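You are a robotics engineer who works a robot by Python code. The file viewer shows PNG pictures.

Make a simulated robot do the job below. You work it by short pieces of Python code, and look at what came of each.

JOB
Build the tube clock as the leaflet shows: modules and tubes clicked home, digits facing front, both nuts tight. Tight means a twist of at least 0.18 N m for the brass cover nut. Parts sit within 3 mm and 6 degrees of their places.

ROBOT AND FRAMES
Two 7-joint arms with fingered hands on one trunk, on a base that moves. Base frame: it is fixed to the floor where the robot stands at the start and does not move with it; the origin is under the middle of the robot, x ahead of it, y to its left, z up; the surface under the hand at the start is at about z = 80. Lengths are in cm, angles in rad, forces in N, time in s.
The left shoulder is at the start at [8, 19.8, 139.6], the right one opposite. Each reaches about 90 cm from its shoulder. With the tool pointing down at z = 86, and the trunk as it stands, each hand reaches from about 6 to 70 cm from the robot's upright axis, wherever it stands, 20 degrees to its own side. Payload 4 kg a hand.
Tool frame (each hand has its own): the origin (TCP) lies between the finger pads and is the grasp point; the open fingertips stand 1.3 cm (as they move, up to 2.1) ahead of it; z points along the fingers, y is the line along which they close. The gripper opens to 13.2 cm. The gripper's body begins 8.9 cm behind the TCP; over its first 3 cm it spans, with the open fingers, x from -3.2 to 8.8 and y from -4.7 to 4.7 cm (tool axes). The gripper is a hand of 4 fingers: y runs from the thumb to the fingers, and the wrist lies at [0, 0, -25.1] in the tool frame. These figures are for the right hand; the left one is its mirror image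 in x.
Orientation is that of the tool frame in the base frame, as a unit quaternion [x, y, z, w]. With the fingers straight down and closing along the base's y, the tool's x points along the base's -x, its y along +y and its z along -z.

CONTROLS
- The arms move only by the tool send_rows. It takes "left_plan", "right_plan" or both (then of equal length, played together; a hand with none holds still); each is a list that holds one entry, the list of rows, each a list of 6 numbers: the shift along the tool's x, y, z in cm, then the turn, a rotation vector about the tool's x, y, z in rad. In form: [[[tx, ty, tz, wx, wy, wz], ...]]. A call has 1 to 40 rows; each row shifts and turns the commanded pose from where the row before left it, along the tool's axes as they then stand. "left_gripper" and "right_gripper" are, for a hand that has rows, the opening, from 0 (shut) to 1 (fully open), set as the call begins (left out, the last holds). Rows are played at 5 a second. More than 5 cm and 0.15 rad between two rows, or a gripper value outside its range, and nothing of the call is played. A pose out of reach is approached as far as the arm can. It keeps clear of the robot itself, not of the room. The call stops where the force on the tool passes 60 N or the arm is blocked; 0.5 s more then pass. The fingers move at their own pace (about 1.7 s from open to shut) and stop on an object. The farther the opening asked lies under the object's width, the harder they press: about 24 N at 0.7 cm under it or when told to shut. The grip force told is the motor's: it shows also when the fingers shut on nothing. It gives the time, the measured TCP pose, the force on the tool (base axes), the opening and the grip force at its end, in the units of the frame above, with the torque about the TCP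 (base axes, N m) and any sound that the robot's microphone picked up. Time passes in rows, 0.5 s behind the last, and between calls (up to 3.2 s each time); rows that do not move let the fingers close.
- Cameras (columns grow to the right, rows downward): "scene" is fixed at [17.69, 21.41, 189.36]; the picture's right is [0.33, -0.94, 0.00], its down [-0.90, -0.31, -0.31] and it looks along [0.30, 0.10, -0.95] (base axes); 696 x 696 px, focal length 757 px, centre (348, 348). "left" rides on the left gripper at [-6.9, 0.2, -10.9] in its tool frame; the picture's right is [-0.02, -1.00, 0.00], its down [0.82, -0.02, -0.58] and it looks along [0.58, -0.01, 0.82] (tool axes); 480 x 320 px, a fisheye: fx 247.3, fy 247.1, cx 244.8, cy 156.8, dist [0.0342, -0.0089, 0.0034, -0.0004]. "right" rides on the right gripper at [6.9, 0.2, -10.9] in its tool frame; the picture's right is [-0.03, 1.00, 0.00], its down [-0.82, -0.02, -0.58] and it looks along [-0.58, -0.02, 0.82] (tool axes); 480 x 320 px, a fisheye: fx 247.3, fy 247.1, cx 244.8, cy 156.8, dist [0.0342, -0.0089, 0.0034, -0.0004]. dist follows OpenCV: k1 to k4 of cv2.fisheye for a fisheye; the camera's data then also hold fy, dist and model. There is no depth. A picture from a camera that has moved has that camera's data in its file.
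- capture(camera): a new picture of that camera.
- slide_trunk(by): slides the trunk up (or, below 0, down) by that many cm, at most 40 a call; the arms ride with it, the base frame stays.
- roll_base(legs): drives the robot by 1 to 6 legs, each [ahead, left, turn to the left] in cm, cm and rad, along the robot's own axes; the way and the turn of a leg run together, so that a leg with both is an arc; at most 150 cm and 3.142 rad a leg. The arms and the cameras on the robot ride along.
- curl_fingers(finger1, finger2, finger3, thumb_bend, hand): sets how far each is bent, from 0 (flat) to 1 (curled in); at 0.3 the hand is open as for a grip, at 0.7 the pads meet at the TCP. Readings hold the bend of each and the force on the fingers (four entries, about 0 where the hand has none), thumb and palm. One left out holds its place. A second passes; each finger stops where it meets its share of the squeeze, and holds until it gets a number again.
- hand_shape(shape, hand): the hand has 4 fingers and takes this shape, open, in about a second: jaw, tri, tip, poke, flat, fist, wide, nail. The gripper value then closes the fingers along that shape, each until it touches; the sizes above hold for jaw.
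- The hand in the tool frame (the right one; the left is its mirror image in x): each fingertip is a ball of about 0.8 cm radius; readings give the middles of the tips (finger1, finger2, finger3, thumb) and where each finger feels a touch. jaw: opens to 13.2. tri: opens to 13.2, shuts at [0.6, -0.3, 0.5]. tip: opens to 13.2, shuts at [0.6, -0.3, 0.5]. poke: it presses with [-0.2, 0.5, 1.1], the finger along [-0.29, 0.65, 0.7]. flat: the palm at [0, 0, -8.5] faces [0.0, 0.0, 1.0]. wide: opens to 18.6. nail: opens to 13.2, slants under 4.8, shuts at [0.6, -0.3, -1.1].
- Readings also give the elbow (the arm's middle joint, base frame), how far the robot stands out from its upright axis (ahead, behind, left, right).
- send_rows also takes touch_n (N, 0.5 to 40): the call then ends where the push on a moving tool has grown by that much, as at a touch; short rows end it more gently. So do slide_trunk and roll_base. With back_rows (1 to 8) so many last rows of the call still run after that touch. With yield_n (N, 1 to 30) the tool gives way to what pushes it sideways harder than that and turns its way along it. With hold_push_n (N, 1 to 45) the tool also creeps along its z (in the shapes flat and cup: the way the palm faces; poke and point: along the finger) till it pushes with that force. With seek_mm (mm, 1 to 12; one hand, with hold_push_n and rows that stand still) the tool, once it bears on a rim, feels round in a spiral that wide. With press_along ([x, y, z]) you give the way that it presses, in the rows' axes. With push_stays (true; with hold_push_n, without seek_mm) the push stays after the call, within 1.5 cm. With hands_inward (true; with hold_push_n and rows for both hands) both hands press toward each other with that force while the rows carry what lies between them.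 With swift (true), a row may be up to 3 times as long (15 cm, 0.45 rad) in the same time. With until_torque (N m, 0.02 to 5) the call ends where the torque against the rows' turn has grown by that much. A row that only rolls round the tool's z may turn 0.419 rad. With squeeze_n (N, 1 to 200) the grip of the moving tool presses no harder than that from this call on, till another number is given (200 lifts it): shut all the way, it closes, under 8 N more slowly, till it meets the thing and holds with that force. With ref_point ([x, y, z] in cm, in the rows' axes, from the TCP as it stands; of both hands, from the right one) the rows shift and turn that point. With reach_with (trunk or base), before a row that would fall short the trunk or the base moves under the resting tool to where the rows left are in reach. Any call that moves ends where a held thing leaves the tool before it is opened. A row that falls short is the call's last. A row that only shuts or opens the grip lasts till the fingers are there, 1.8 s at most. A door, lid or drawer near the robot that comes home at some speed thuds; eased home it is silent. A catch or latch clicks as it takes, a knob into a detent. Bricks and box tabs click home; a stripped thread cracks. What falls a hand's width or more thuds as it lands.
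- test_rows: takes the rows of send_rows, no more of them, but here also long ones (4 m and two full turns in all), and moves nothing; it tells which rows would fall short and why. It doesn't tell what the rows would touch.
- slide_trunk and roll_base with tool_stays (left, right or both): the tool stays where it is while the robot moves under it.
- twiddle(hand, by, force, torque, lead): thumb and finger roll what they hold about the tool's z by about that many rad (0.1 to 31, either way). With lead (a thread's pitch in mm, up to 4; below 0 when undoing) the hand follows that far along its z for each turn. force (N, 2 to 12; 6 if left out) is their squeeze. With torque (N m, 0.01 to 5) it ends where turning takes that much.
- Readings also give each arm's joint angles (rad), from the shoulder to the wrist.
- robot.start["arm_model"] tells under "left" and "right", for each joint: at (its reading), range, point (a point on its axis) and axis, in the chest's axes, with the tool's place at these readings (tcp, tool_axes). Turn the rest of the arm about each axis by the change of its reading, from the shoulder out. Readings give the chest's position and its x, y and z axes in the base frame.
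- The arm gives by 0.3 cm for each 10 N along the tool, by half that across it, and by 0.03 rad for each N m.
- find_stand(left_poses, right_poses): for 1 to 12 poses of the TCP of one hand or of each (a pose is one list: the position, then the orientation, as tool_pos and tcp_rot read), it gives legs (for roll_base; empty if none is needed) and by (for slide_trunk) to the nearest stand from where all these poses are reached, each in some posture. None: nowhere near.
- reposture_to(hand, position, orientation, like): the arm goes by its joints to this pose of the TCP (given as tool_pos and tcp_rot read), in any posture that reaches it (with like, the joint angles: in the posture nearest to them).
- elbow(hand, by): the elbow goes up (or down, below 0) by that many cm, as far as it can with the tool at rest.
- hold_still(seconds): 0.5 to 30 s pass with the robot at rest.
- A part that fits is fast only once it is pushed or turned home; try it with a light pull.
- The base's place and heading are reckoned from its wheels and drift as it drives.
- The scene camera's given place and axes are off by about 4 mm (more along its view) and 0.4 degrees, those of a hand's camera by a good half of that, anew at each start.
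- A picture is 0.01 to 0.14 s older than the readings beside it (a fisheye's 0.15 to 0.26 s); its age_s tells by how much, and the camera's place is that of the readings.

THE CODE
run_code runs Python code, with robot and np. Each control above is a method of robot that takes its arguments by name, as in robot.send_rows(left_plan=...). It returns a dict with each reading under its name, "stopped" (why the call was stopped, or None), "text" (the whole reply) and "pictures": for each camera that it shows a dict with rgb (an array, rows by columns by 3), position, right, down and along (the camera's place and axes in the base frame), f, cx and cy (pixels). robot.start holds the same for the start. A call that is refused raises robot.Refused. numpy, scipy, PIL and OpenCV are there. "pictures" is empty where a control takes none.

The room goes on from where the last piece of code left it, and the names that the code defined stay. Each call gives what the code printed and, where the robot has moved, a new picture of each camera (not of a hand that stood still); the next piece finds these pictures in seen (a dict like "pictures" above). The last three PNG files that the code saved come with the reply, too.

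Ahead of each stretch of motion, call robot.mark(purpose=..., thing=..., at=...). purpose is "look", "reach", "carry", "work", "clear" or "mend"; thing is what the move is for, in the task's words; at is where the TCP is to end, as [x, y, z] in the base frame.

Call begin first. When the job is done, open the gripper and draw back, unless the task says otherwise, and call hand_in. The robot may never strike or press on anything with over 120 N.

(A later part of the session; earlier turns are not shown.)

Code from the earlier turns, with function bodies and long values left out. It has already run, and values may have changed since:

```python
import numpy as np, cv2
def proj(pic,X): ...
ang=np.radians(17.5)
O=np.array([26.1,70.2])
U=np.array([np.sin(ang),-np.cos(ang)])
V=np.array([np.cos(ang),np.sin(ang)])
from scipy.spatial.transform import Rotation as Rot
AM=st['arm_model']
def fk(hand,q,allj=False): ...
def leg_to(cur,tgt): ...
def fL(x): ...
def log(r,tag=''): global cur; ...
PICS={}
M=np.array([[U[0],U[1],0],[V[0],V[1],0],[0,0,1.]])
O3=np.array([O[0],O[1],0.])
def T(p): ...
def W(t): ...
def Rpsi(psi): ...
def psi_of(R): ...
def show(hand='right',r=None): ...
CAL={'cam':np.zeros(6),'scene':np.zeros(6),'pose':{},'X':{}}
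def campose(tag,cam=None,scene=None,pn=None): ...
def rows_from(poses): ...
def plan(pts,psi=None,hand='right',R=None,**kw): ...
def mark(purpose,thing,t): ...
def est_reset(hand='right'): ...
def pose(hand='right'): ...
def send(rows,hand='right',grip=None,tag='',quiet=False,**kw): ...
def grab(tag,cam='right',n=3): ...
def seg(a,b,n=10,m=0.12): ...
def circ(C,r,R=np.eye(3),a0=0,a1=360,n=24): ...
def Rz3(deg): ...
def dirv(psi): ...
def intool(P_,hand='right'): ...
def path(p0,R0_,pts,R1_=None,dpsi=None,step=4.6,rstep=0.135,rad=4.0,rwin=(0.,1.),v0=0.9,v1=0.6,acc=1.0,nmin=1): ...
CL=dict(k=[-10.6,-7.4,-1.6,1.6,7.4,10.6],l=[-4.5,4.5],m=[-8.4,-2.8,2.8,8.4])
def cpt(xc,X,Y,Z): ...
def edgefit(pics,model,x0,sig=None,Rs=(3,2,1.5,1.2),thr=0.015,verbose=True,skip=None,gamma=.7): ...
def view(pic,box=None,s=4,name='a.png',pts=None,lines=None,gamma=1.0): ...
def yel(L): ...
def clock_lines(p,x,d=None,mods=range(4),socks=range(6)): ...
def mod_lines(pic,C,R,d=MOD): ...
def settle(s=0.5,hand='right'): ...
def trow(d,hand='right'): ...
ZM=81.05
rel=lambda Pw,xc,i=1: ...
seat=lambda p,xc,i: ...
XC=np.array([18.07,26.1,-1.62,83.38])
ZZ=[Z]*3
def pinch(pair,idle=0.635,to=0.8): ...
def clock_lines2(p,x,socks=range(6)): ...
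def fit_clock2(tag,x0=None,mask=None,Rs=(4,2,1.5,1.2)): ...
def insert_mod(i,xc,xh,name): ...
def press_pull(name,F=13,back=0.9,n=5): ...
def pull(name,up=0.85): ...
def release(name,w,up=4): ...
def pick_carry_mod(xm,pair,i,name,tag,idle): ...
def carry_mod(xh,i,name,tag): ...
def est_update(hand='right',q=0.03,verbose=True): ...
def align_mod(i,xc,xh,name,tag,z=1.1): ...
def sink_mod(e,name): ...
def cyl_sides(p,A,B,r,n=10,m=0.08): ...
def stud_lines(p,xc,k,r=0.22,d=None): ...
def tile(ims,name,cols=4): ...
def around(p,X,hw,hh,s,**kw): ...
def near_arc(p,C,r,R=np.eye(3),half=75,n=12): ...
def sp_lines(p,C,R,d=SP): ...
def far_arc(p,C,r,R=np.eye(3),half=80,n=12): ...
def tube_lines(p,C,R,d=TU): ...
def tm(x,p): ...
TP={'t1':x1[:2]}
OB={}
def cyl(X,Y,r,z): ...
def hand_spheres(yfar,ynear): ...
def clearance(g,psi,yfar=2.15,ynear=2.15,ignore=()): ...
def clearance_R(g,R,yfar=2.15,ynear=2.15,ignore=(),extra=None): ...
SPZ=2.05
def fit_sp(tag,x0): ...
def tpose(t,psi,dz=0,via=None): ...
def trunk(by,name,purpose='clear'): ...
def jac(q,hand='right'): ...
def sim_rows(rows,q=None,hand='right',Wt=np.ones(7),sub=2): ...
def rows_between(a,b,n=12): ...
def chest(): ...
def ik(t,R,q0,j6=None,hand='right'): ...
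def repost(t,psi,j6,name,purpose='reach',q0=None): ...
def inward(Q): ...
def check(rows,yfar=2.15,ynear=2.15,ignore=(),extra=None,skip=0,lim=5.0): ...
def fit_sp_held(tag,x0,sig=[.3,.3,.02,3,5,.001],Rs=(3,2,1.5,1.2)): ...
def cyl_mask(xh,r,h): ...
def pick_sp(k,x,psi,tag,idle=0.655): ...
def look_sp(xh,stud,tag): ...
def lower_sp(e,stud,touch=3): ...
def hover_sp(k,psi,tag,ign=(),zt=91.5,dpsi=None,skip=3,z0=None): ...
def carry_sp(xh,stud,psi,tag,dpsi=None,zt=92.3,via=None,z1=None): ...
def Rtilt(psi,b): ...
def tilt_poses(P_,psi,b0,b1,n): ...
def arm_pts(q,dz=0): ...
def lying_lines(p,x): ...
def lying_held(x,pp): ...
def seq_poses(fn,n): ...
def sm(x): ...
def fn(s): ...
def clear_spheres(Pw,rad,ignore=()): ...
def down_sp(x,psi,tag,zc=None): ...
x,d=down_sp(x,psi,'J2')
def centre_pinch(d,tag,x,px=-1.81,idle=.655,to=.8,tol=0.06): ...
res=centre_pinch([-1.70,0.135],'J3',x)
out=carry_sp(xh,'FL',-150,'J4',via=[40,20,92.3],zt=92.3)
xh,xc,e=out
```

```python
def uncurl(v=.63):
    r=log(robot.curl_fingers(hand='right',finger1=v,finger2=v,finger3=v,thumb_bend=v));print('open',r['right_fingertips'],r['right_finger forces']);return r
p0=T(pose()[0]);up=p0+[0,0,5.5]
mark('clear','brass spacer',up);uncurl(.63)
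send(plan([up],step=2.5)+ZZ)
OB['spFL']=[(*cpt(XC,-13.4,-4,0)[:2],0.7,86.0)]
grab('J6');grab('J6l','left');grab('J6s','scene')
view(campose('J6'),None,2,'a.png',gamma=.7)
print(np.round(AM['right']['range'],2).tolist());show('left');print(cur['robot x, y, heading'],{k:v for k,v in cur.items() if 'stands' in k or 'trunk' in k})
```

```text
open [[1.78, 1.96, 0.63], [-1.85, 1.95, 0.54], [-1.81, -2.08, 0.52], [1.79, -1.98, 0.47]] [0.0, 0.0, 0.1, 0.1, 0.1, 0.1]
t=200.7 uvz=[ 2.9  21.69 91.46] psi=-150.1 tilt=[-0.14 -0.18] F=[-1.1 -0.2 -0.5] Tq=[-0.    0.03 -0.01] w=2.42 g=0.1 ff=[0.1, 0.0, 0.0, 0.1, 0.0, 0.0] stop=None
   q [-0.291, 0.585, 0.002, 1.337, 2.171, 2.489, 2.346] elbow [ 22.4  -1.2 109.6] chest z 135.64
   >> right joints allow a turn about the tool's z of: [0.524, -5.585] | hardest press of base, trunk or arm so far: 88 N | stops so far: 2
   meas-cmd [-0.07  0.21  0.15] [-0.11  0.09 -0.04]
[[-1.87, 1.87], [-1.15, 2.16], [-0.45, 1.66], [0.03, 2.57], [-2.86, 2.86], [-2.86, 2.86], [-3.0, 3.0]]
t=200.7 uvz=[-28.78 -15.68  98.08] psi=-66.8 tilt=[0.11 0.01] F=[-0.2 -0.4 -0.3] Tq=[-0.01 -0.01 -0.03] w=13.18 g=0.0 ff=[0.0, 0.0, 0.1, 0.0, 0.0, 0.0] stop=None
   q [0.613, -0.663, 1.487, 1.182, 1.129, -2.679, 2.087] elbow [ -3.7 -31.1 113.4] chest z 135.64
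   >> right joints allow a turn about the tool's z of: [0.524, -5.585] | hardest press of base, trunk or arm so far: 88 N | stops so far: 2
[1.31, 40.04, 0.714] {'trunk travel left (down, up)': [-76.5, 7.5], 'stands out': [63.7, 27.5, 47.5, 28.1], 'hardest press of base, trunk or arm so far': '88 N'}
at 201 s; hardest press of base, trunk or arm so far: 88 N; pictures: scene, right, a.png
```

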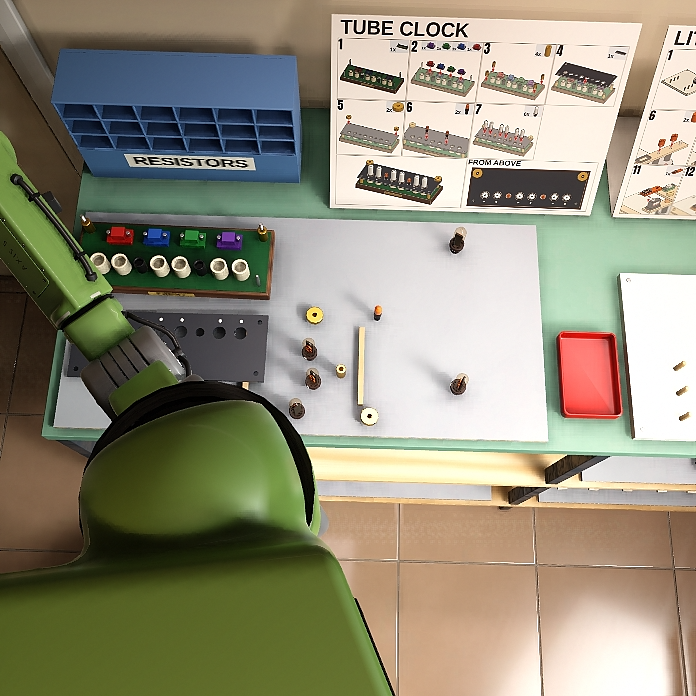

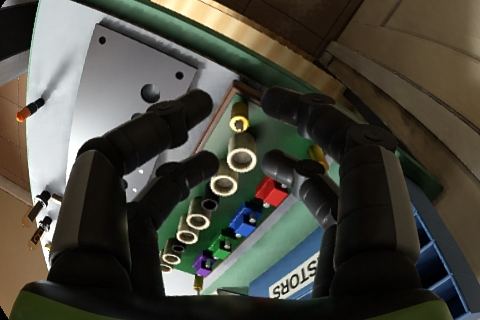

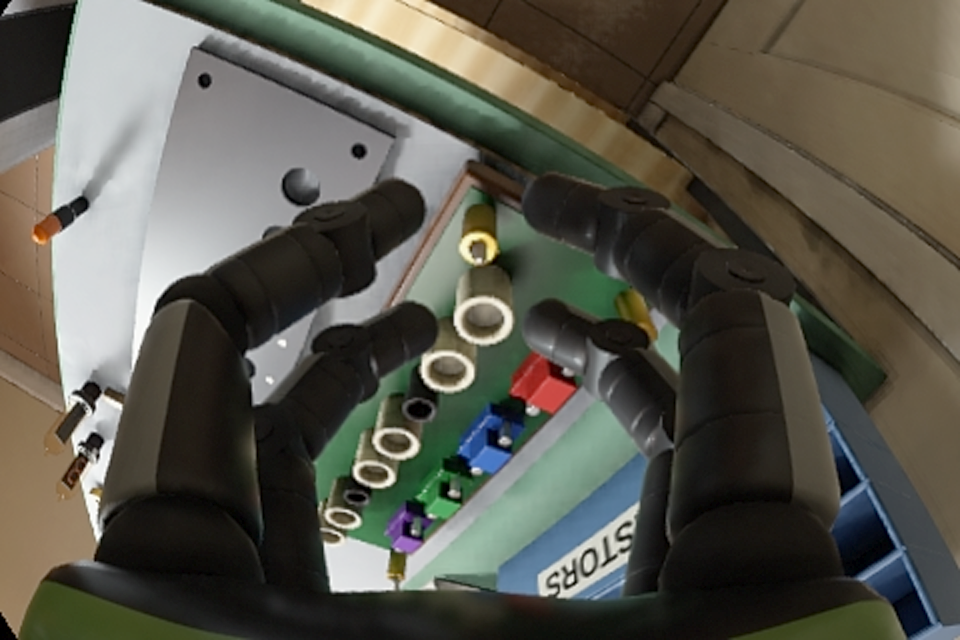

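```python
pl=PICS['J6l'];pr=campose('J6')
def floormap(pic,u0=-130,u1=40,v0=-110,v1=70,s=4,z=0):
    uu,vv=np.meshgrid(np.arange(u0,u1,1/s),np.arange(v1,v0,-1/s))
    Pw=(np.stack([uu.ravel(),vv.ravel(),np.full(uu.size,z)],1)@M)+O3
    q=proj(pic,Pw).astype(np.float32).reshape(*uu.shape,2)
    im=cv2.remap(np.ascontiguousarray(pic['rgb']),q[...,0],q[...,1],cv2.INTER_LINEAR)
    im=(255*(im/255.)**.55).astype(np.uint8)
    for u in range(int(np.ceil(u0/20))*20,int(u1),20):
        cv2.line(im,(int((u-u0)*s),0),(int((u-u0)*s),im.shape[0]),(0,255,255),1);cv2.putText(im,str(u),(int((u-u0)*s)+2,12),0,.4,(255,255,0))
    for v in range(int(np.ceil(v0/20))*20,int(v1),20):
        cv2.line(im,(0,int((v1-v)*s)),(im.shape[1],int((v1-v)*s)),(0,255,255),1);cv2.putText(im,str(v),(2,int((v1-v)*s)-2),0,.4,(255,255,0))
    return im
tile([floormap(pl),floormap(pr)],'a.png',2)
view(pl,None,2,'b.png',gamma=.55)
```

```text
at 201 s; hardest press of base, trunk or arm so far: 88 N; pictures: a.png, b.png
```

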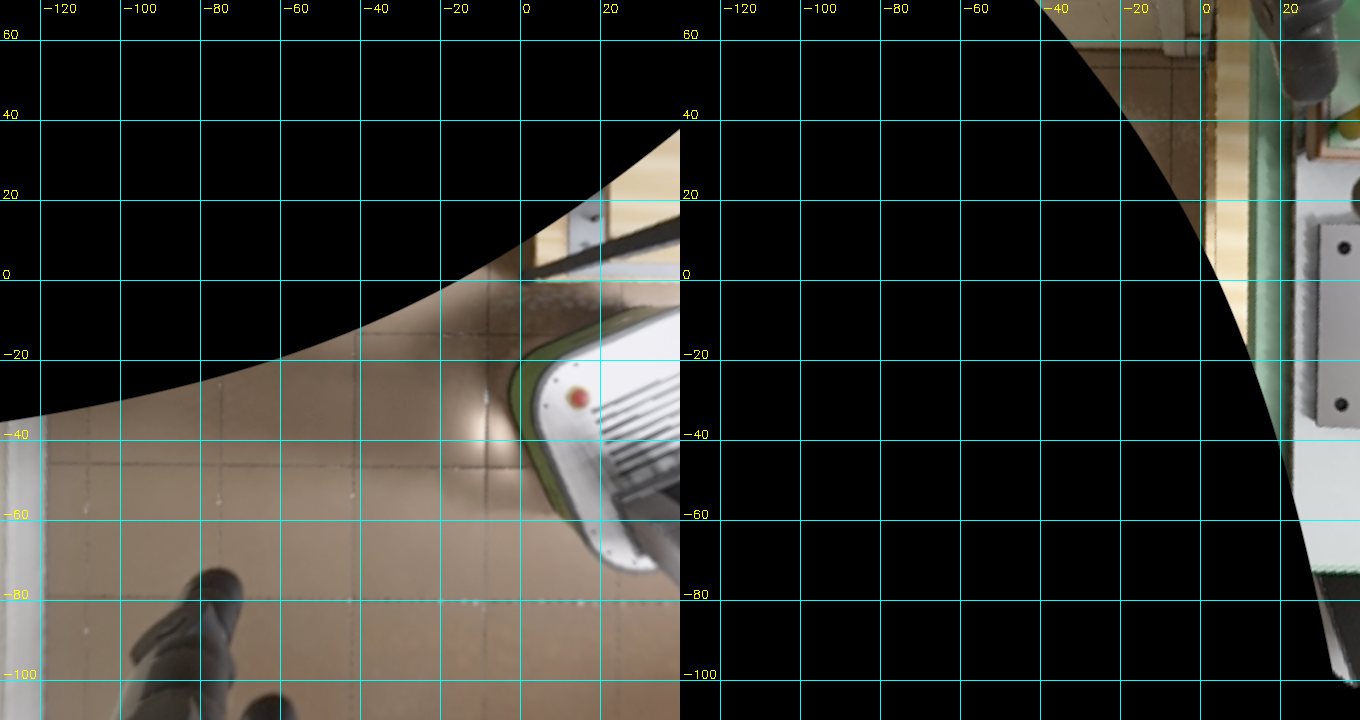

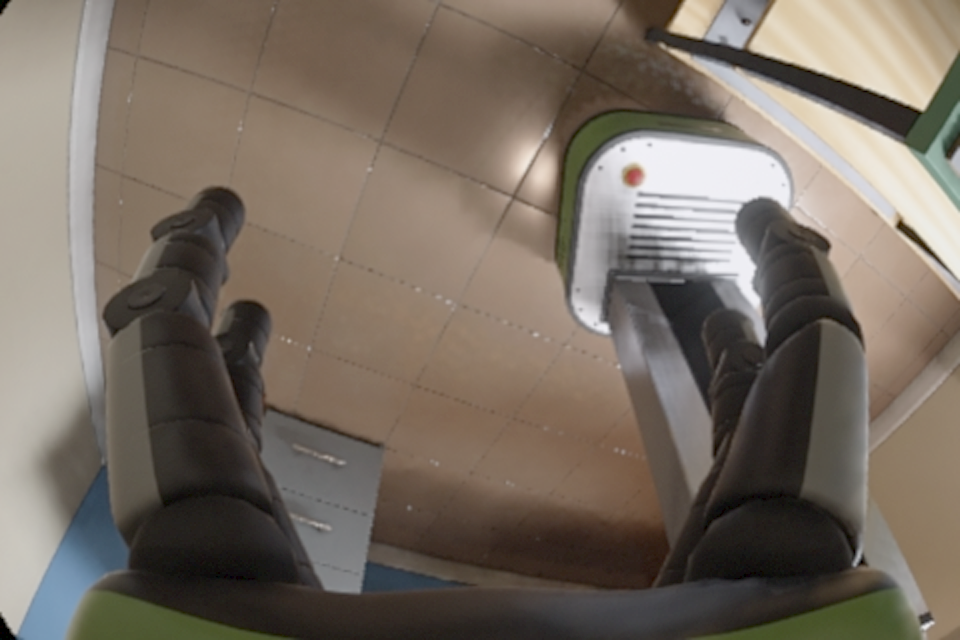

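```python
print(ang, cur['chest position'],cur['chest axes'],AM['right']['point'][0],AM['right']['point'][1])
def base_uv(r=None):
    o=(r or cur)['robot x, y, heading'];return T([o[0],o[1],0])[:2],np.degrees(o[2]-ang)
print(base_uv())
class Sim:
    def __init__(s,axis=None,head=0):
        s.q=np.array(cur['right_joint angles'],float);p,R=pose();a0,h0=base_uv();t=T(p)
        if axis is not None:
            Rr=Rz3(head-h0);t=np.r_[axis,0]+Rr@(t-np.r_[a0,0]);R=Rr@R
        s.p=W(t);s.R=R;s.cz=cur['chest position'][2];s.log=[]
    def trunk(s,by):s.p=s.p+[0,0,by];s.cz+=by
    def go(s,pts,psi,name,dpsi=None,v=True,**kw):
        ps=path(s.p,s.R,[W(p) for p in pts],Rpsi(psi),dpsi=dpsi,rwin=(.15,.85),rad=2.5,**kw);rows=rows_from(ps);Q=sim_rows(rows,s.q,sub=1)
        s.q=Q[-1];s.p,s.R=ps[-1]
        o=(name,len(rows),inward(Q).max().round(1),Q[:,1].min().round(2),Q[:,2].min().round(2),Q[:,2].max().round(2),Q[:,3].min().round(2),np.abs(Q[:,4]).max().round(2),Q[:,5].max().round(2),Q[:,6].min().round(2),Q[:,6].max().round(2))
        s.log.append(o)
        if v:print('%-8s n%2d inw %4.1f j2 %5.2f j3 %5.2f %5.2f j4 %4.2f j5 %4.2f j6 %4.2f j7 %5.2f %5.2f'%o,s.q.round(2))
    def hop(s,t,psi,name,zt=92,px=-1.82,dpsi=None,via=[],v=True):
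        g=np.array(t,float)-px*dirv(psi);p0=T(s.p);s.go([[p0[0],p0[1],max(zt,p0[2]+.01)]]+via+[[g[0],g[1],zt],g],psi,name,dpsi,v)
def runseq(axis,head=0,tr=0,v=True):
    s=Sim(axis,head);s.trunk(tr)
    s.hop([43.97,8.62,83.6],0,'sp4',v=v,via=[[22,22,92]]);s.hop([31.35,21.72,86],-25,'FR',v=v)
    s.hop([18.3,12,82.3],0,'cover',px=0,v=v);s.hop([18.07,26.1,86.6],-180,'cover>',px=0,dpsi=-180,v=v)
    s.hop([39.8,17.4,82.3],-90,'nut1',px=0,v=v);s.hop([4.8,30.5,87.6],-30,'BL',px=0,v=v)
    s.hop([48.25,1.95,82.3],0,'nut2',px=0,v=v);s.hop([31.6,29.7,87.6],0,'BR',px=0,v=v)
    s.hop([49.3,17.6,85],0,'la1',v=v);s.hop([22.5,23.75,88.7],0,'la1>',v=v)
    s.hop([14.4,1.86,85],0,'la2',v=v);s.hop([13.5,24,88.7],0,'la2>',v=v)
    for i,k in enumerate(['t6','t5','t4','t3','t2']):
        s.hop([*TP[k],86],0,k,zt=94,v=v);s.hop(cpt(XC,CL['k'][i],-2.21,6.4),0,k+'>',zt=95,v=v)
    return s
s=runseq((-9.8,-31.9))
```

```text
0.30543261909900765 [1.23, 40.16, 135.64] [[0.7561, 0.6544, -0.0022], [-0.6544, 0.7561, -0.0008], [0.0011, 0.002, 1.0]] [7.76, -19.88, 10.01] [7.78, -19.88, 0.01]
(array([ 21.30960646, -32.71193012]), np.float64(23.409186572340776))
sp4      n31 inw -0.0 j2  0.14 j3  0.00  0.72 j4 0.98 j5 2.44 j6 2.69 j7 -1.73  2.35 [ 0.83  0.25  0.46  0.98  2.44  2.08 -1.54]
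FR       n12 inw -0.0 j2  0.20 j3  0.34  0.67 j4 0.98 j5 2.44 j6 2.44 j7 -1.67 -0.80 [ 0.48  0.38  0.34  1.03  2.39  2.17 -0.8 ]
cover    n12 inw  1.0 j2 -0.24 j3  0.34  0.82 j4 1.03 j5 2.39 j6 2.67 j7 -1.27 -0.80 [ 0.23 -0.14  0.48  1.46  2.33  2.26 -1.04]
cover>   n29 inw  0.7 j2 -0.18 j3 -0.17  0.68 j4 1.35 j5 2.33 j6 2.86 j7 -1.16  2.16 [ 0.16  0.62 -0.17  1.35  2.32  2.27  2.16]
nut1     n18 inw -0.0 j2  0.55 j3 -0.17 -0.01 j4 1.20 j5 2.46 j6 2.62 j7  0.11  2.16 [ 0.63  0.62 -0.15  1.2   2.46  2.04  0.26]
BL       n16 inw -0.0 j2  0.51 j3 -0.15  0.03 j4 1.11 j5 2.46 j6 2.62 j7 -0.39  0.26 [-0.09  0.75 -0.13  1.11  2.4   2.15 -0.13]
nut2     n19 inw -0.0 j2  0.16 j3 -0.13  0.39 j4 1.11 j5 2.40 j6 2.87 j7 -2.07 -0.13 [ 0.98  0.35  0.06  1.34  2.38  2.18 -1.74]
BR       n15 inw -0.0 j2  0.31 j3 -0.15  0.28 j4 0.85 j5 2.50 j6 2.69 j7 -2.06 -1.02 [ 0.39  0.91 -0.15  0.85  2.5   1.96 -1.02]
la1      n13 inw -0.0 j2  0.83 j3 -0.21 -0.06 j4 0.64 j5 2.61 j6 2.22 j7 -1.50 -1.02 [ 0.78  1.02 -0.21  0.64  2.61  1.74 -1.32]
la1>     n13 inw -0.0 j2  0.53 j3 -0.21  0.04 j4 0.64 j5 2.61 j6 2.58 j7 -1.53 -1.21 [ 0.3   0.54 -0.03  1.38  2.23  2.41 -1.21]
la2      n12 inw  1.8 j2 -0.45 j3 -0.05  0.72 j4 1.38 j5 2.23 j6 3.69 j7 -2.32 -1.21 [ 0.24 -0.16 -0.05  2.18  1.06  3.69 -2.32]
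la2>     n12 inw  1.9 j2 -0.51 j3 -0.05  0.75 j4 1.40 j5 2.19 j6 3.69 j7 -2.32 -1.06 [ 0.12  0.44  0.07  1.4   2.19  2.46 -1.06]
t6       n14 inw  3.3 j2 -0.32 j3  0.07  0.90 j4 1.40 j5 2.19 j6 3.02 j7 -2.05 -1.06 [ 0.71 -0.09  0.29  1.76  2.1   2.57 -1.74]
t6>      n15 inw  3.4 j2 -0.35 j3  0.11  0.97 j4 1.35 j5 2.10 j6 3.77 j7 -2.16 -1.74 [-0.01  0.42  0.11  1.4   1.    3.77 -2.13]
t5       n16 inw  1.3 j2 -0.13 j3  0.07  0.74 j4 1.40 j5 2.13 j6 3.77 j7 -2.24 -1.85 [ 0.85  0.16  0.07  1.71  2.13  2.54 -1.86]
t5>      n16 inw  1.6 j2 -0.15 j3  0.07  0.83 j4 1.27 j5 2.13 j6 3.80 j7 -2.36 -1.86 [ 0.06  0.36  0.25  1.32  0.98  3.8  -2.22]
t4       n15 inw -0.0 j2  0.09 j3 -0.17  0.55 j4 1.31 j5 1.45 j6 3.84 j7 -3.00 -2.04 [ 0.81  0.42 -0.17  1.65  0.95  3.84 -3.  ]
t4>      n14 inw -0.0 j2  0.10 j3 -0.17  0.62 j4 1.36 j5 1.57 j6 3.84 j7 -3.00 -2.06 [ 0.18  0.45  0.07  1.4   0.99  3.78 -2.33]
t3       n13 inw -0.0 j2  0.32 j3 -0.18  0.28 j4 1.40 j5 1.39 j6 3.92 j7 -2.98 -2.12 [ 0.73  0.5  -0.18  1.53  0.89  3.92 -2.98]
t3>      n13 inw -0.0 j2  0.32 j3 -0.22  0.33 j4 1.44 j5 1.61 j6 3.92 j7 -2.98 -2.00 [ 0.24  0.62 -0.22  1.54  0.99  3.78 -2.39]
t2       n18 inw -0.0 j2  0.62 j3 -0.30  0.17 j4 -0.70 j5 1.30 j6 5.28 j7 -3.96 -2.16 [ 1.05  1.1  -0.13  0.4   0.48  4.65 -3.71]
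t2>      n17 inw -0.0 j2  0.21 j3 -0.13  0.78 j4 0.40 j5 1.00 j6 4.65 j7 -3.71 -2.52 [ 0.33  0.24  0.61  0.98  0.85  3.97 -2.63]
at 201 s; hardest press of base, trunk or arm so far: 88 N; pictures: none, as the robot has not moved
```

```python
m=AM['right']
for i in range(7):print(i+1,m['at'][i],m['point'][i],np.round(m['axis'][i],2),m['range'][i])
print(m['tcp'],m['tool_axes'])
q=np.array(cur['right_joint angles']);pos,Rt,ps=fk('right',q,True);cp,cR=chest()
print([T(cp+cR@x).round(1).tolist() for x in ps+[pos]])
```

```text
1 -0.49829 [7.76, -19.88, 10.01] [ 0.  0. -1.] [-1.8675, 1.8675]
2 -0.08866 [7.78, -19.88, 0.01] [ 0.48 -0.88  0.  ] [-1.15192, 2.16421]
3 1.04982 [6.5, -20.57, -16.72] [ 0.48 -0.88  0.  ] [-0.45379, 1.65806]
4 1.09991 [20.42, -13.0, -23.36] [ 0.48 -0.88  0.  ] [0.03491, 2.56563]
5 1.84569 [29.47, -8.07, -21.92] [0.77 0.42 0.47] [-2.86234, 2.86234]
6 2.86094 [45.54, 0.67, -12.12] [ 0.62  0.61 -0.5 ] [-2.86234, 2.86234]
7 0.77336 [45.55, 0.67, -19.12] [ 0.  0. -1.] [-3.00197, 3.00197]
[45.59, 0.69, -37.25] [[-1.0, 0.0, -0.0022], [0.0, 1.0, 0.0009], [0.0022, 0.0009, -1.0]]
[[36.3, -17.7, 145.6], [36.3, -17.7, 135.6], [30.4, -10.6, 121.6], [22.5, -1.2, 109.6], [15.8, 6.7, 109.6], [3.2, 21.6, 116.8], [3.2, 21.6, 109.8], [3.1, 21.6, 91.7]]
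at 201 s; hardest press of base, trunk or arm so far: 88 N; pictures: none, as the robot has not moved
```

```python
def jac(q,hand='right'):
    m=AM[hand];R=np.eye(3);t=np.zeros(3);ax=[];ps=[]
    for i in range(7):
        p=np.array(m['point'][i]);a=np.array(m['axis'][i]);a=a/np.linalg.norm(a)
        ps.append(R@p+t);ax.append(R@a)
        Ri=Rot.from_rotvec(a*(q[i]-m['at'][i])).as_matrix();t=R@(p-Ri@p)+t;R=R@Ri
    pos=R@np.array(m['tcp'])+t
    return np.array([np.r_[np.cross(a,pos-p),a] for a,p in zip(ax,ps)]).T
SIMERR=[0]
def sim_rows(rows,q=None,hand='right',Wt=np.ones(7),sub=2):
    q=np.array(cur[hand+'_joint angles'] if q is None else q,float);p,R=fk(hand,q);out=[q.copy()];rg=np.array(AM[hand]['range']);SIMERR[0]=0
    for w in rows:
        p0,R0_=p,R
        for f in np.arange(1,sub+1)/sub:
            p=p0+R0_@np.array(w[:3])*f;R=R0_@Rot.from_rotvec(np.array(w[3:])*f).as_matrix()
            for it in range(4):
                pc,Rc=fk(hand,q);e=np.concatenate([p-pc,Rot.from_matrix(R@Rc.T).as_rotvec()])
                if np.abs(e).max()<2e-3:break
                J=jac(q);Wk=Wt.copy();dq0=np.zeros(7)
                for k in range(3):
                    dq=dq0+Wk*(np.linalg.pinv(J*Wk,1e-4)@(e-J@dq0));qn=q+dq;bad=((qn<rg[:,0]-1e-9)|(qn>rg[:,1]+1e-9))&(Wk>0)
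                    if not bad.any():break
                    dq0[bad]=np.clip(qn,rg[:,0],rg[:,1])[bad]-q[bad];Wk[bad]=0
                q=np.clip(q+dq,rg[:,0],rg[:,1])
        SIMERR[0]=max(SIMERR[0],np.linalg.norm(fk(hand,q)[0]-p));out.append(q.copy())
    return np.array(out)
s=runseq((-9.8,-31.9));print();s=runseq((-9.8,-33.5),tr=0)
```

```text
sp4      n31 inw -0.0 j2  0.14 j3  0.00  0.72 j4 0.98 j5 2.44 j6 2.69 j7 -1.73  2.35 [ 0.83  0.25  0.46  0.98  2.44  2.08 -1.54]
FR       n12 inw -0.0 j2  0.20 j3  0.34  0.67 j4 0.98 j5 2.44 j6 2.44 j7 -1.67 -0.80 [ 0.48  0.38  0.34  1.03  2.39  2.17 -0.8 ]
cover    n12 inw  1.0 j2 -0.24 j3  0.34  0.82 j4 1.03 j5 2.39 j6 2.67 j7 -1.27 -0.80 [ 0.23 -0.14  0.48  1.46  2.33  2.26 -1.04]
cover>   n29 inw  0.7 j2 -0.18 j3 -0.17  0.68 j4 1.35 j5 2.33 j6 2.86 j7 -1.16  2.16 [ 0.16  0.62 -0.17  1.35  2.32  2.27  2.16]
nut1     n18 inw -0.0 j2  0.55 j3 -0.17 -0.00 j4 1.19 j5 2.46 j6 2.62 j7  0.11  2.16 [ 0.63  0.61 -0.15  1.19  2.46  2.04  0.26]
BL       n16 inw -0.0 j2  0.51 j3 -0.15  0.04 j4 1.11 j5 2.46 j6 2.62 j7 -0.39  0.26 [-0.09  0.75 -0.13  1.11  2.4   2.15 -0.13]
nut2     n19 inw -0.0 j2  0.15 j3 -0.13  0.41 j4 1.11 j5 2.40 j6 2.85 j7 -2.06 -0.13 [ 0.98  0.34  0.08  1.32  2.38  2.17 -1.73]
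BR       n15 inw -0.0 j2  0.29 j3 -0.14  0.31 j4 0.84 j5 2.50 j6 2.68 j7 -2.05 -1.02 [ 0.39  0.9  -0.14  0.84  2.5   1.96 -1.02]
la1      n13 inw -0.0 j2  0.82 j3 -0.20 -0.04 j4 0.64 j5 2.61 j6 2.22 j7 -1.50 -1.02 [ 0.78  1.01 -0.2   0.64  2.61  1.74 -1.32]
la1>     n13 inw -0.0 j2  0.52 j3 -0.20  0.06 j4 0.64 j5 2.61 j6 2.58 j7 -1.53 -1.21 [ 0.3   0.52 -0.01  1.36  2.23  2.4  -1.21]
la2      n12 inw  2.1 j2 -0.55 j3 -0.01  0.84 j4 1.36 j5 2.23 j6 2.86 j7 -1.55 -1.21 [ 0.24 -0.38  0.36  1.95  2.16  2.5  -1.22]
la2>     n12 inw  2.0 j2 -0.55 j3  0.26  0.84 j4 1.27 j5 2.23 j6 2.86 j7 -1.52 -1.03 [ 0.12  0.35  0.26  1.27  2.23  2.41 -1.03]
t6       n14 inw  3.8 j2 -0.37 j3  0.26  0.99 j4 1.27 j5 2.23 j6 2.85 j7 -1.92 -1.03 [ 0.71 -0.22  0.55  1.59  2.18  2.48 -1.67]
t6>      n15 inw  3.9 j2 -0.41 j3  0.28  1.08 j4 1.24 j5 2.18 j6 2.86 j7 -1.97 -0.95 [-0.01  0.34  0.28  1.29  2.18  2.47 -0.95]
t5       n16 inw  2.4 j2 -0.21 j3  0.28  0.92 j4 1.29 j5 2.23 j6 2.85 j7 -2.01 -0.95 [ 0.85 -0.07  0.53  1.41  2.23  2.41 -1.76]
t5>      n16 inw  2.3 j2 -0.20 j3  0.24  0.95 j4 1.27 j5 2.23 j6 2.86 j7 -2.06 -1.03 [ 0.06  0.36  0.24  1.32  2.17  2.49 -1.03]
t4       n15 inw -0.0 j2  0.02 j3  0.24  0.72 j4 1.27 j5 2.26 j6 2.83 j7 -1.95 -1.03 [ 0.81  0.16  0.35  1.34  2.26  2.36 -1.68]
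t4>      n14 inw -0.0 j2  0.05 j3  0.15  0.72 j4 1.28 j5 2.26 j6 2.86 j7 -2.00 -1.15 [ 0.18  0.41  0.15  1.35  2.17  2.49 -1.15]
t3       n13 inw -0.0 j2  0.23 j3  0.15  0.48 j4 1.31 j5 2.28 j6 2.81 j7 -1.88 -1.15 [ 0.73  0.34  0.16  1.34  2.28  2.33 -1.58]
t3>      n13 inw -0.0 j2  0.24 j3  0.06  0.49 j4 1.32 j5 2.28 j6 2.86 j7 -1.95 -1.21 [ 0.24  0.48  0.06  1.38  2.17  2.48 -1.21]
t2       n18 inw -0.0 j2  0.42 j3 -0.45  0.24 j4 0.03 j5 2.86 j6 2.76 j7 -1.81 -1.21 [ 1.07  1.5  -0.45  0.03  2.86  1.21 -1.41]
t2>      n17 inw -0.0 j2  1.50 j3 -0.45 -0.45 j4 0.03 j5 2.86 j6 1.64 j7 -1.64 -0.00 [ 0.16  2.16 -0.45  0.03  2.86  0.51 -0.  ]

sp4      n31 inw -0.0 j2  0.21 j3  0.00  0.63 j4 0.98 j5 2.44 j6 2.65 j7 -1.70  2.35 [ 0.81  0.33  0.38  0.98  2.44  2.07 -1.51]
FR       n12 inw -0.0 j2  0.27 j3  0.25  0.58 j4 0.98 j5 2.44 j6 2.43 j7 -1.64 -0.76 [ 0.46  0.47  0.25  1.    2.41  2.13 -0.76]
cover    n12 inw  0.6 j2 -0.16 j3  0.25  0.74 j4 1.00 j5 2.41 j6 2.68 j7 -1.27 -0.76 [ 0.22 -0.06  0.41  1.45  2.33  2.26 -1.04]
cover>   n29 inw  0.4 j2 -0.10 j3 -0.18  0.60 j4 1.26 j5 2.36 j6 2.84 j7 -1.16  2.20 [ 0.16  0.68 -0.18  1.26  2.36  2.21  2.2 ]
nut1     n18 inw -0.0 j2  0.61 j3 -0.18 -0.03 j4 1.12 j5 2.49 j6 2.55 j7  0.17  2.20 [ 0.61  0.68 -0.17  1.12  2.49  1.99  0.31]
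BL       n16 inw -0.0 j2  0.57 j3 -0.17 -0.00 j4 1.01 j5 2.49 j6 2.55 j7 -0.33  0.31 [-0.09  0.83 -0.16  1.01  2.45  2.07 -0.08]
nut2     n19 inw -0.0 j2  0.24 j3 -0.16  0.30 j4 1.01 j5 2.45 j6 2.83 j7 -2.02 -0.08 [ 0.95  0.4   0.01  1.32  2.39  2.16 -1.7 ]
BR       n15 inw -0.0 j2  0.37 j3 -0.21  0.21 j4 0.68 j5 2.57 j6 2.67 j7 -2.02 -0.95 [ 0.38  1.04 -0.21  0.68  2.57  1.83 -0.95]
la1      n13 inw -0.0 j2  0.92 j3 -0.33 -0.12 j4 0.41 j5 2.68 j6 2.14 j7 -1.43 -0.95 [ 0.76  1.19 -0.33  0.47  2.68  1.58 -1.23]
la1>     n13 inw -0.0 j2  0.79 j3 -0.45 -0.33 j4 0.47 j5 2.68 j6 2.52 j7 -1.47 -1.15 [ 0.28  0.79 -0.44  1.51  2.27  2.35 -1.15]
la2      n12 inw -0.0 j2  0.04 j3 -0.45 -0.38 j4 1.51 j5 2.27 j6 2.86 j7 -1.56 -1.15 [ 0.22  0.04 -0.38  2.31  2.08  2.6  -1.28]
la2>     n12 inw -0.0 j2  0.04 j3 -0.45 -0.37 j4 1.56 j5 2.22 j6 2.86 j7 -1.51 -1.03 [ 0.11  0.7  -0.37  1.56  2.22  2.42 -1.03]
t6       n14 inw -0.0 j2  0.28 j3 -0.45 -0.37 j4 1.56 j5 2.22 j6 2.86 j7 -1.96 -1.03 [ 0.67  0.28 -0.39  2.09  2.06  2.63 -1.76]
t6>      n15 inw -0.0 j2  0.28 j3 -0.45 -0.37 j4 1.59 j5 2.17 j6 2.86 j7 -1.96 -0.95 [-0.01  0.71 -0.37  1.59  2.17  2.49 -0.95]
t5       n16 inw -0.0 j2  0.40 j3 -0.45 -0.36 j4 1.59 j5 2.17 j6 2.86 j7 -2.11 -0.95 [ 0.82  0.4  -0.36  1.91  2.13  2.54 -1.83]
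t5>      n16 inw -0.0 j2  0.40 j3 -0.45 -0.36 j4 1.59 j5 2.17 j6 2.86 j7 -2.11 -1.02 [ 0.05  0.7  -0.37  1.59  2.17  2.49 -1.02]
t4       n15 inw -0.0 j2  0.54 j3 -0.45 -0.35 j4 1.59 j5 2.22 j6 2.86 j7 -2.07 -1.02 [ 0.78  0.54 -0.35  1.71  2.22  2.42 -1.7 ]
t4>      n14 inw -0.0 j2  0.54 j3 -0.45 -0.35 j4 1.56 j5 2.22 j6 2.86 j7 -2.07 -1.12 [ 0.17  0.71 -0.36  1.56  2.19  2.47 -1.12]
t3       n13 inw -0.0 j2  0.63 j3 -0.45 -0.36 j4 1.56 j5 2.28 j6 2.86 j7 -1.95 -1.12 [ 0.7   0.63 -0.37  1.58  2.28  2.33 -1.56]
t3>      n13 inw -0.0 j2  0.63 j3 -0.45 -0.36 j4 1.53 j5 2.28 j6 2.86 j7 -1.93 -1.17 [ 0.23  0.73 -0.36  1.53  2.2   2.45 -1.17]
t2       n18 inw -0.0 j2  0.73 j3 -0.45 -0.18 j4 0.03 j5 2.86 j6 2.76 j7 -1.78 -1.17 [ 1.03  1.14 -0.18  0.4   2.68  1.62 -1.5 ]
t2>      n17 inw -0.0 j2  0.42 j3 -0.18  0.41 j4 0.40 j5 2.68 j6 2.67 j7 -1.79 -1.21 [ 0.32  0.49  0.19  1.22  2.24  2.4  -1.21]
at 201 s; hardest press of base, trunk or arm so far: 88 N; pictures: none, as the robot has not moved
```

```python
tg=W([-9.8,-32.0,0]);leg=leg_to(cur['robot x, y, heading'],[tg[0],tg[1],ang]);print(leg)
s=Sim((-9.8,-32.0),0);print(T(s.p),psi_of(s.R))
mark('reach','brass spacer',T(s.p))
r=log(robot.roll_base(legs=[leg]));show();show('left');print(base_uv())
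est_reset('right');est_reset('left')
grab('K0');grab('K0s','scene')
p=campose('K0');view(p,None,2,'a.png',gamma=.7,lines=clock_lines2(p,XC))
```

```text
[7.057184295453007, 30.530208410660233, -0.4085673809009923]
[-5.09675437 25.06805116 91.33619387] -173.4394492715112
t=202.8 uvz=[-6.18 25.08 91.46] psi=-173.2 tilt=[-0.03 -0.32] F=[ 1.2 -0.3 -1.2] Tq=[-0.01 -0.02 -0.02] w=2.42 g=0.1 ff=[0.1, 0.0, 0.1, 0.0, 0.0, 0.1] stop=None
   q [-0.288, 0.581, 0.003, 1.342, 2.169, 2.492, 2.34] elbow [  2.8  -3.8 109.6] chest z 135.54
   >> hardest press of base, trunk or arm so far: 88 N | stops so far: 2
t=202.8 uvz=[-50.11   3.15  97.75] psi=-89.6 tilt=[ 0.1  -0.13] F=[-0.5  0.9  0.3] Tq=[-0.02 -0.05  0.02] w=13.18 g=0.2 ff=[0.0, 0.0, 0.1, 0.0, 0.0, 0.1] stop=None
   q [0.607, -0.672, 1.494, 1.187, 1.129, -2.681, 2.094] elbow [-32.9 -20.9 113.4] chest z 135.54
   >> hardest press of base, trunk or arm so far: 88 N | stops so far: 2
(array([-10.81864692, -32.61635447]), np.float64(0.37628320808168547))
at 203 s; hardest press of base, trunk or arm so far: 88 N; pictures: scene, right, left, a.png
```

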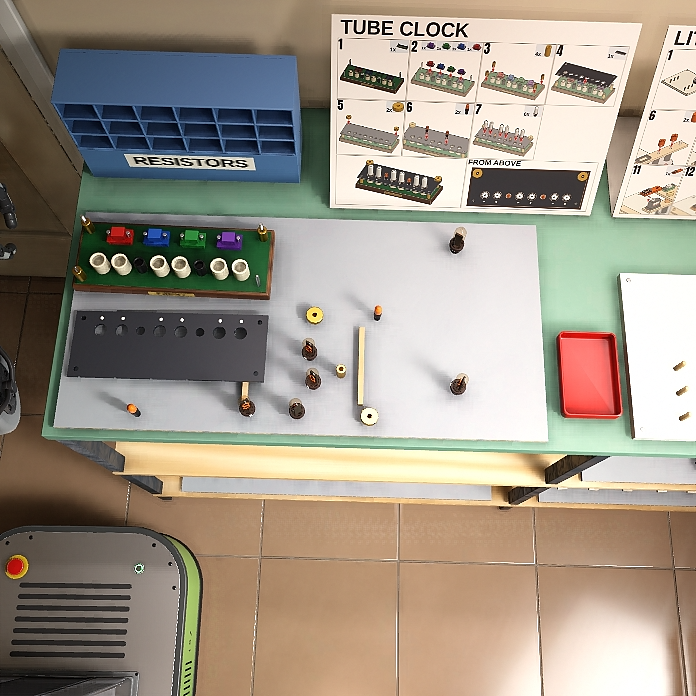

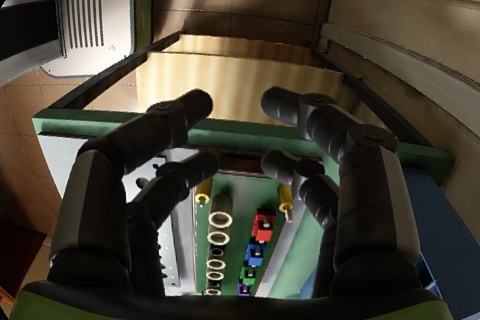

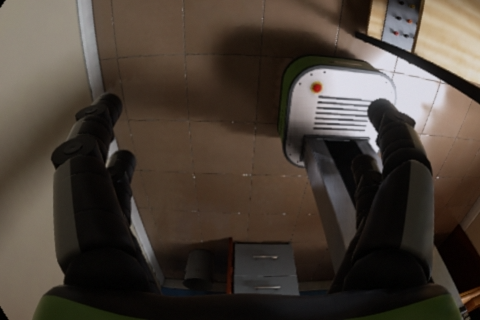

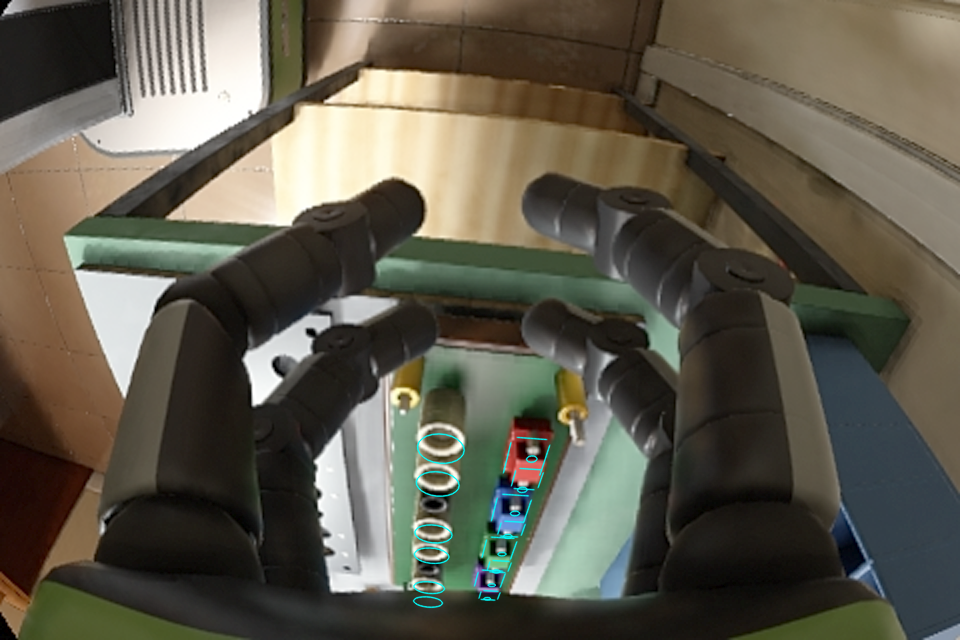

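```python
xc=fit_clock2('K0',XC+np.array([-0.7,0,0,0]),Rs=(4,2,1.5,1.2))
p=campose('K0');view(p,(170,150,330,310),5,'a.png',gamma=.7,lines=clock_lines2(p,xc)+sum([stud_lines(p,xc,k,.28) for k in('FL','BL')],[]))
ps=grab('K0s','scene',n=10)
view(campose('K0s'),(330,10,640,215),4,'b.png')
view(campose('K0s'),(50,205,400,440),4,'c.png',gamma=.7)
```

```text
fit [17.25 25.94 -2.27 83.47] n 318 / 576 med 0.26
at 203 s; hardest press of base, trunk or arm so far: 88 N; pictures: a.png, b.png, c.png
```

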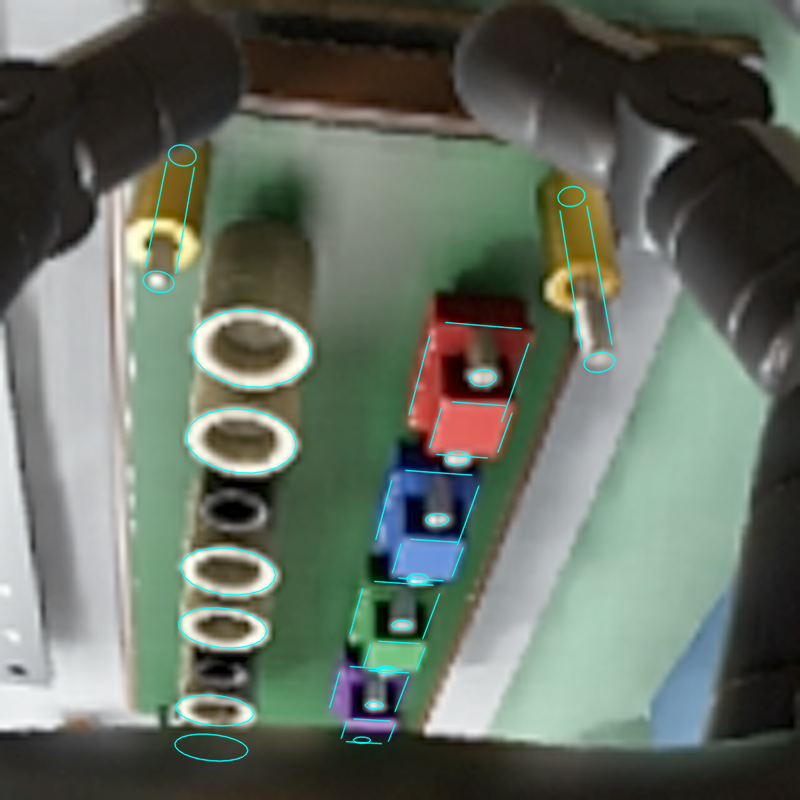

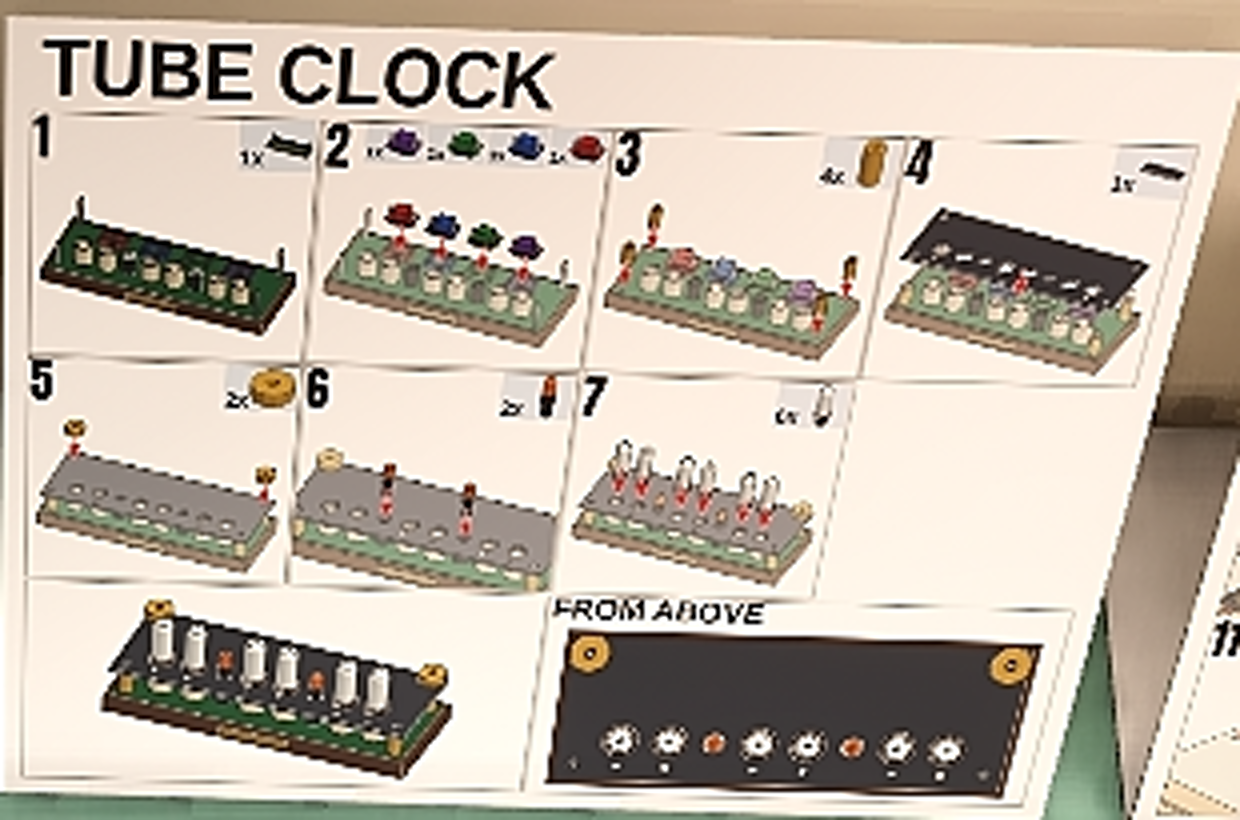

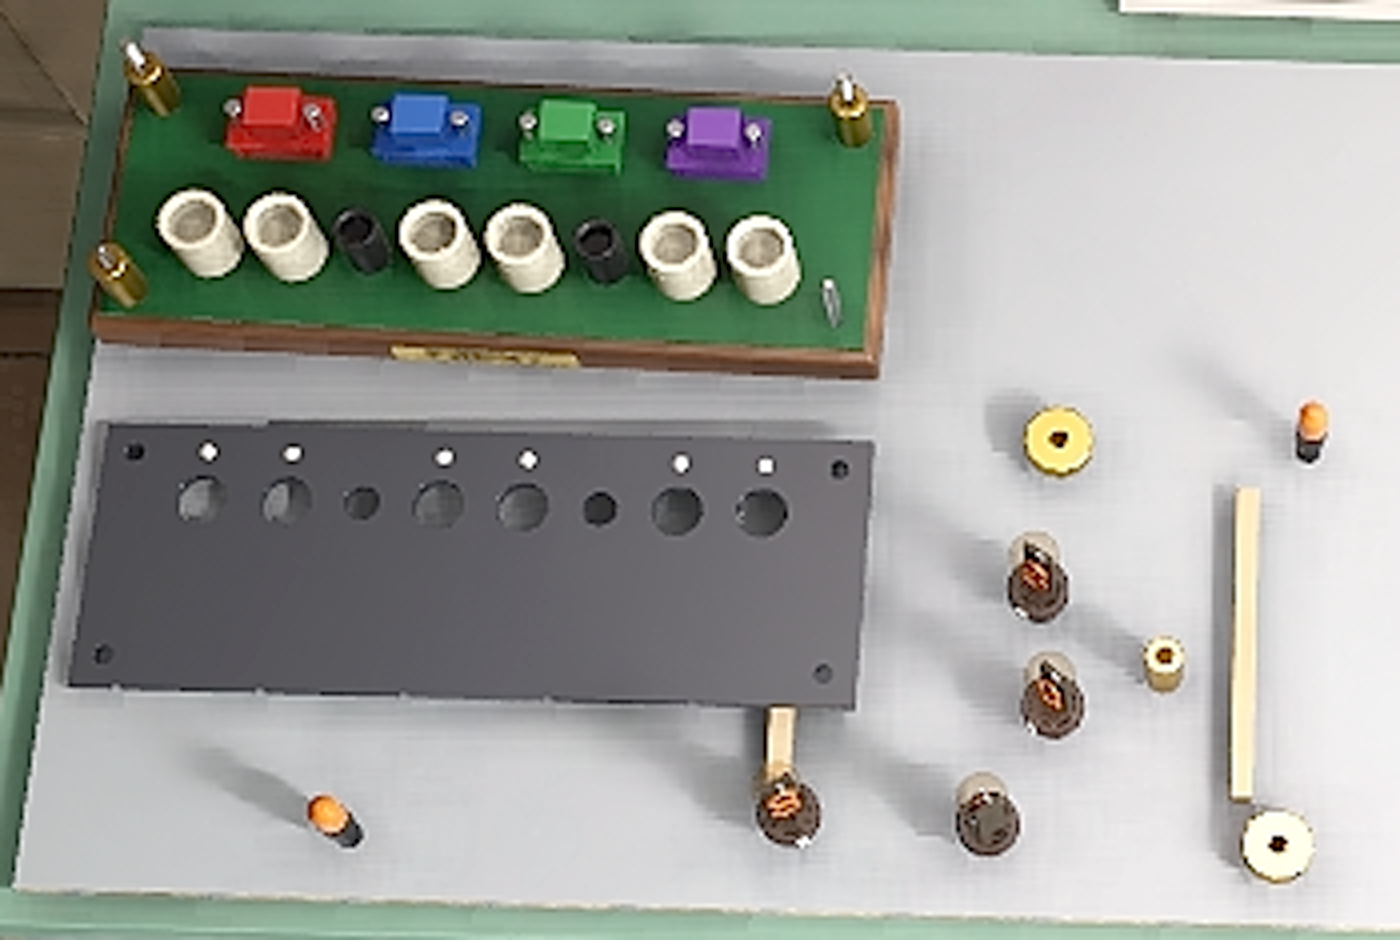

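```python
def rebase(xc,keep=()):
    global M,O3,ang,O,U,V
    d=XC[2]-xc[2];Mo,Oo=M.copy(),O3.copy();Mn=Rz3(d)@Mo
    On=Oo+Mo.T@np.r_[xc[:2],0]-Mn.T@np.r_[XC[:2],0];Rg=Mn.T@Mo;G=lambda p:Rg@(np.array(p,float)-Oo)+On
    done=False
    for k,p in PICS.items():
        if p.get('tool_pos') is None:
            if not done and 'dist' not in p:
                C=np.array(p['position']);s=CAL['scene'];CAL['scene']=np.r_[G(C+s[:3])-C,(Rot.from_matrix(Rg)*Rot.from_rotvec(s[3:])).as_rotvec()];done=True
            continue
        if k in keep:continue
        p['position']=G(p['position']);p['tool_pos']=G(p['tool_pos']);p['tool_R']=Rg@p['tool_R']
        for a in('right','down','along'):p[a]=Rg@np.array(p[a])
    M,O3=Mn,On;ang=ang-np.radians(d);O=O3[:2].copy();U=M[0,:2].copy();V=M[1,:2].copy()
print({k:np.round(p['position'],2).tolist() for k,p in PICS.items() if p.get('tool_pos') is None})
print(O,U,V,O3,M)
```

```text
{'S': [17.69, 21.41, 189.36], 'S2': [17.69, 21.41, 189.36], 'S3': [17.69, 21.41, 189.36], 'J0s': [17.69, 21.41, 189.36], 'J6s': [17.69, 21.41, 189.36], 'K0s': [17.69, 21.41, 189.36]}
[26.1 70.2] [ 0.3007058  -0.95371695] [0.95371695 0.3007058 ] [26.1 70.2  0. ] [[ 0.3007058  -0.95371695  0.        ]
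 [ 0.95371695  0.3007058   0.        ]
 [ 0.          0.          1.        ]]
at 203 s; hardest press of base, trunk or arm so far: 88 N; pictures: none, as the robot has not moved
```

```python
rebase(xc,keep=('K0',))
print(fit_clock2('K0',XC),base_uv(),T(pose()[0]))
ps=campose('K0s');print(edgefit([ps],lambda x,pp:clock_lines2(pp,x),XC,sig=[.5,.5,1,.01],Rs=(2,1.5,1.2)))
# cover model: own frame as installed (X right, Y back, z=0 top face)
CV=dict(hx=14.5,hy=5.1,th=0.3,rc=0.36,rt=0.92,rl=0.6,yd=-4.05,yk=-2.2)
def cover_lines(p,C,R,d=None,dots=True):
    d=d or CV;P_=lambda X,Y,Z=0:C+R@[X,Y,Z];cl=R.T@(p['position']-C);L=[]
    for s in(-1,1):
        z=-d['th'] if s*cl[1]>d['hy'] else 0;L.append(seg(P_(-d['hx'],s*d['hy'],z),P_(d['hx'],s*d['hy'],z),50,.02))
        z=-d['th'] if s*cl[0]>d['hx'] else 0;L.append(seg(P_(s*d['hx'],-d['hy'],z),P_(s*d['hx'],d['hy'],z),18,.05))
    for X in(-13.4,13.4):
        for Y in(-4,4):L.append(circ(P_(X,Y),d['rc'],R,n=13))
    for X in CL['k']:L.append(circ(P_(X,d['yk']),d['rt'],R,n=19))
    for X in CL['l']:L.append(circ(P_(X,d['yk']),d['rl'],R,n=15))
    if dots:
        for X in CL['k']:L.append(circ(P_(X,d['yd']),0.24,R,n=9))
    return L
def covpose(x): return W(x[:3]),M.T@Rz3(x[3])@Rot.from_rotvec(np.radians([x[4],x[5],0])).as_matrix()
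xcv=np.array([18.2,12.2,82.05,179.2,0,1.4])
for t in ['K0s','J5','J4','J6']:
    p=campose(t)
tile([view(campose('K0s'),(55,300,285,395),5,None,gamma=.7,lines=cover_lines(campose('K0s'),*covpose(xcv)))],'a.png',1)
tile([view(campose(t),(20,0,240,240),3,None,gamma=.7,lines=cover_lines(campose(t),*covpose(xcv))) for t in('J5','J4')],'b.png',2)
print(list(PICS))
```

```text
fit [18.06 26.1  -1.65 83.48] n 318 / 576 med 0.26
[18.05876254 26.09512247 -1.65420842 83.47570152] (array([ -9.33115971, -32.76728895]), np.float64(1.0262957071595913)) [-5.35174529 24.97840839 91.46      ]
fit [18.06 25.99 -1.65 83.38] n 514 / 576 med 0.2
[18.05931039 25.98954704 -1.65099348 83.38036472]
['R2', 'R0', 'R1', 'S', 'A1', 'A2', 'A3', 'S2', 'B1', 'B2', 'B3', 'B4', 'B5', 'B6', 'B7', 'B8', 'B9', 'B10', 'S3', 'C1', 'C2', 'C3', 'C4', 'D1', 'D2', 'D3', 'D4', 'D5', 'D6', 'D7', 'E1', 'E2', 'E3', 'E4', 'F1', 'G1', 'G2', 'G3', 'G4', 'H1', 'H2', 'H3', 'H4', 'I1', 'I2', 'I3', 'I4', 'I5', 'I6', 'I7', 'I8', 'I9', 'I10', 'I11', 'I12', 'I13', 'I14', 'I15', 'I16', 'J0', 'J0s', 'J1', 'J2', 'J3', 'J3h', 'J4', 'J5', 'J6', 'J6l', 'J6s', 'K0', 'K0s']
at 203 s; hardest press of base, trunk or arm so far: 88 N; pictures: a.png, b.png
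```

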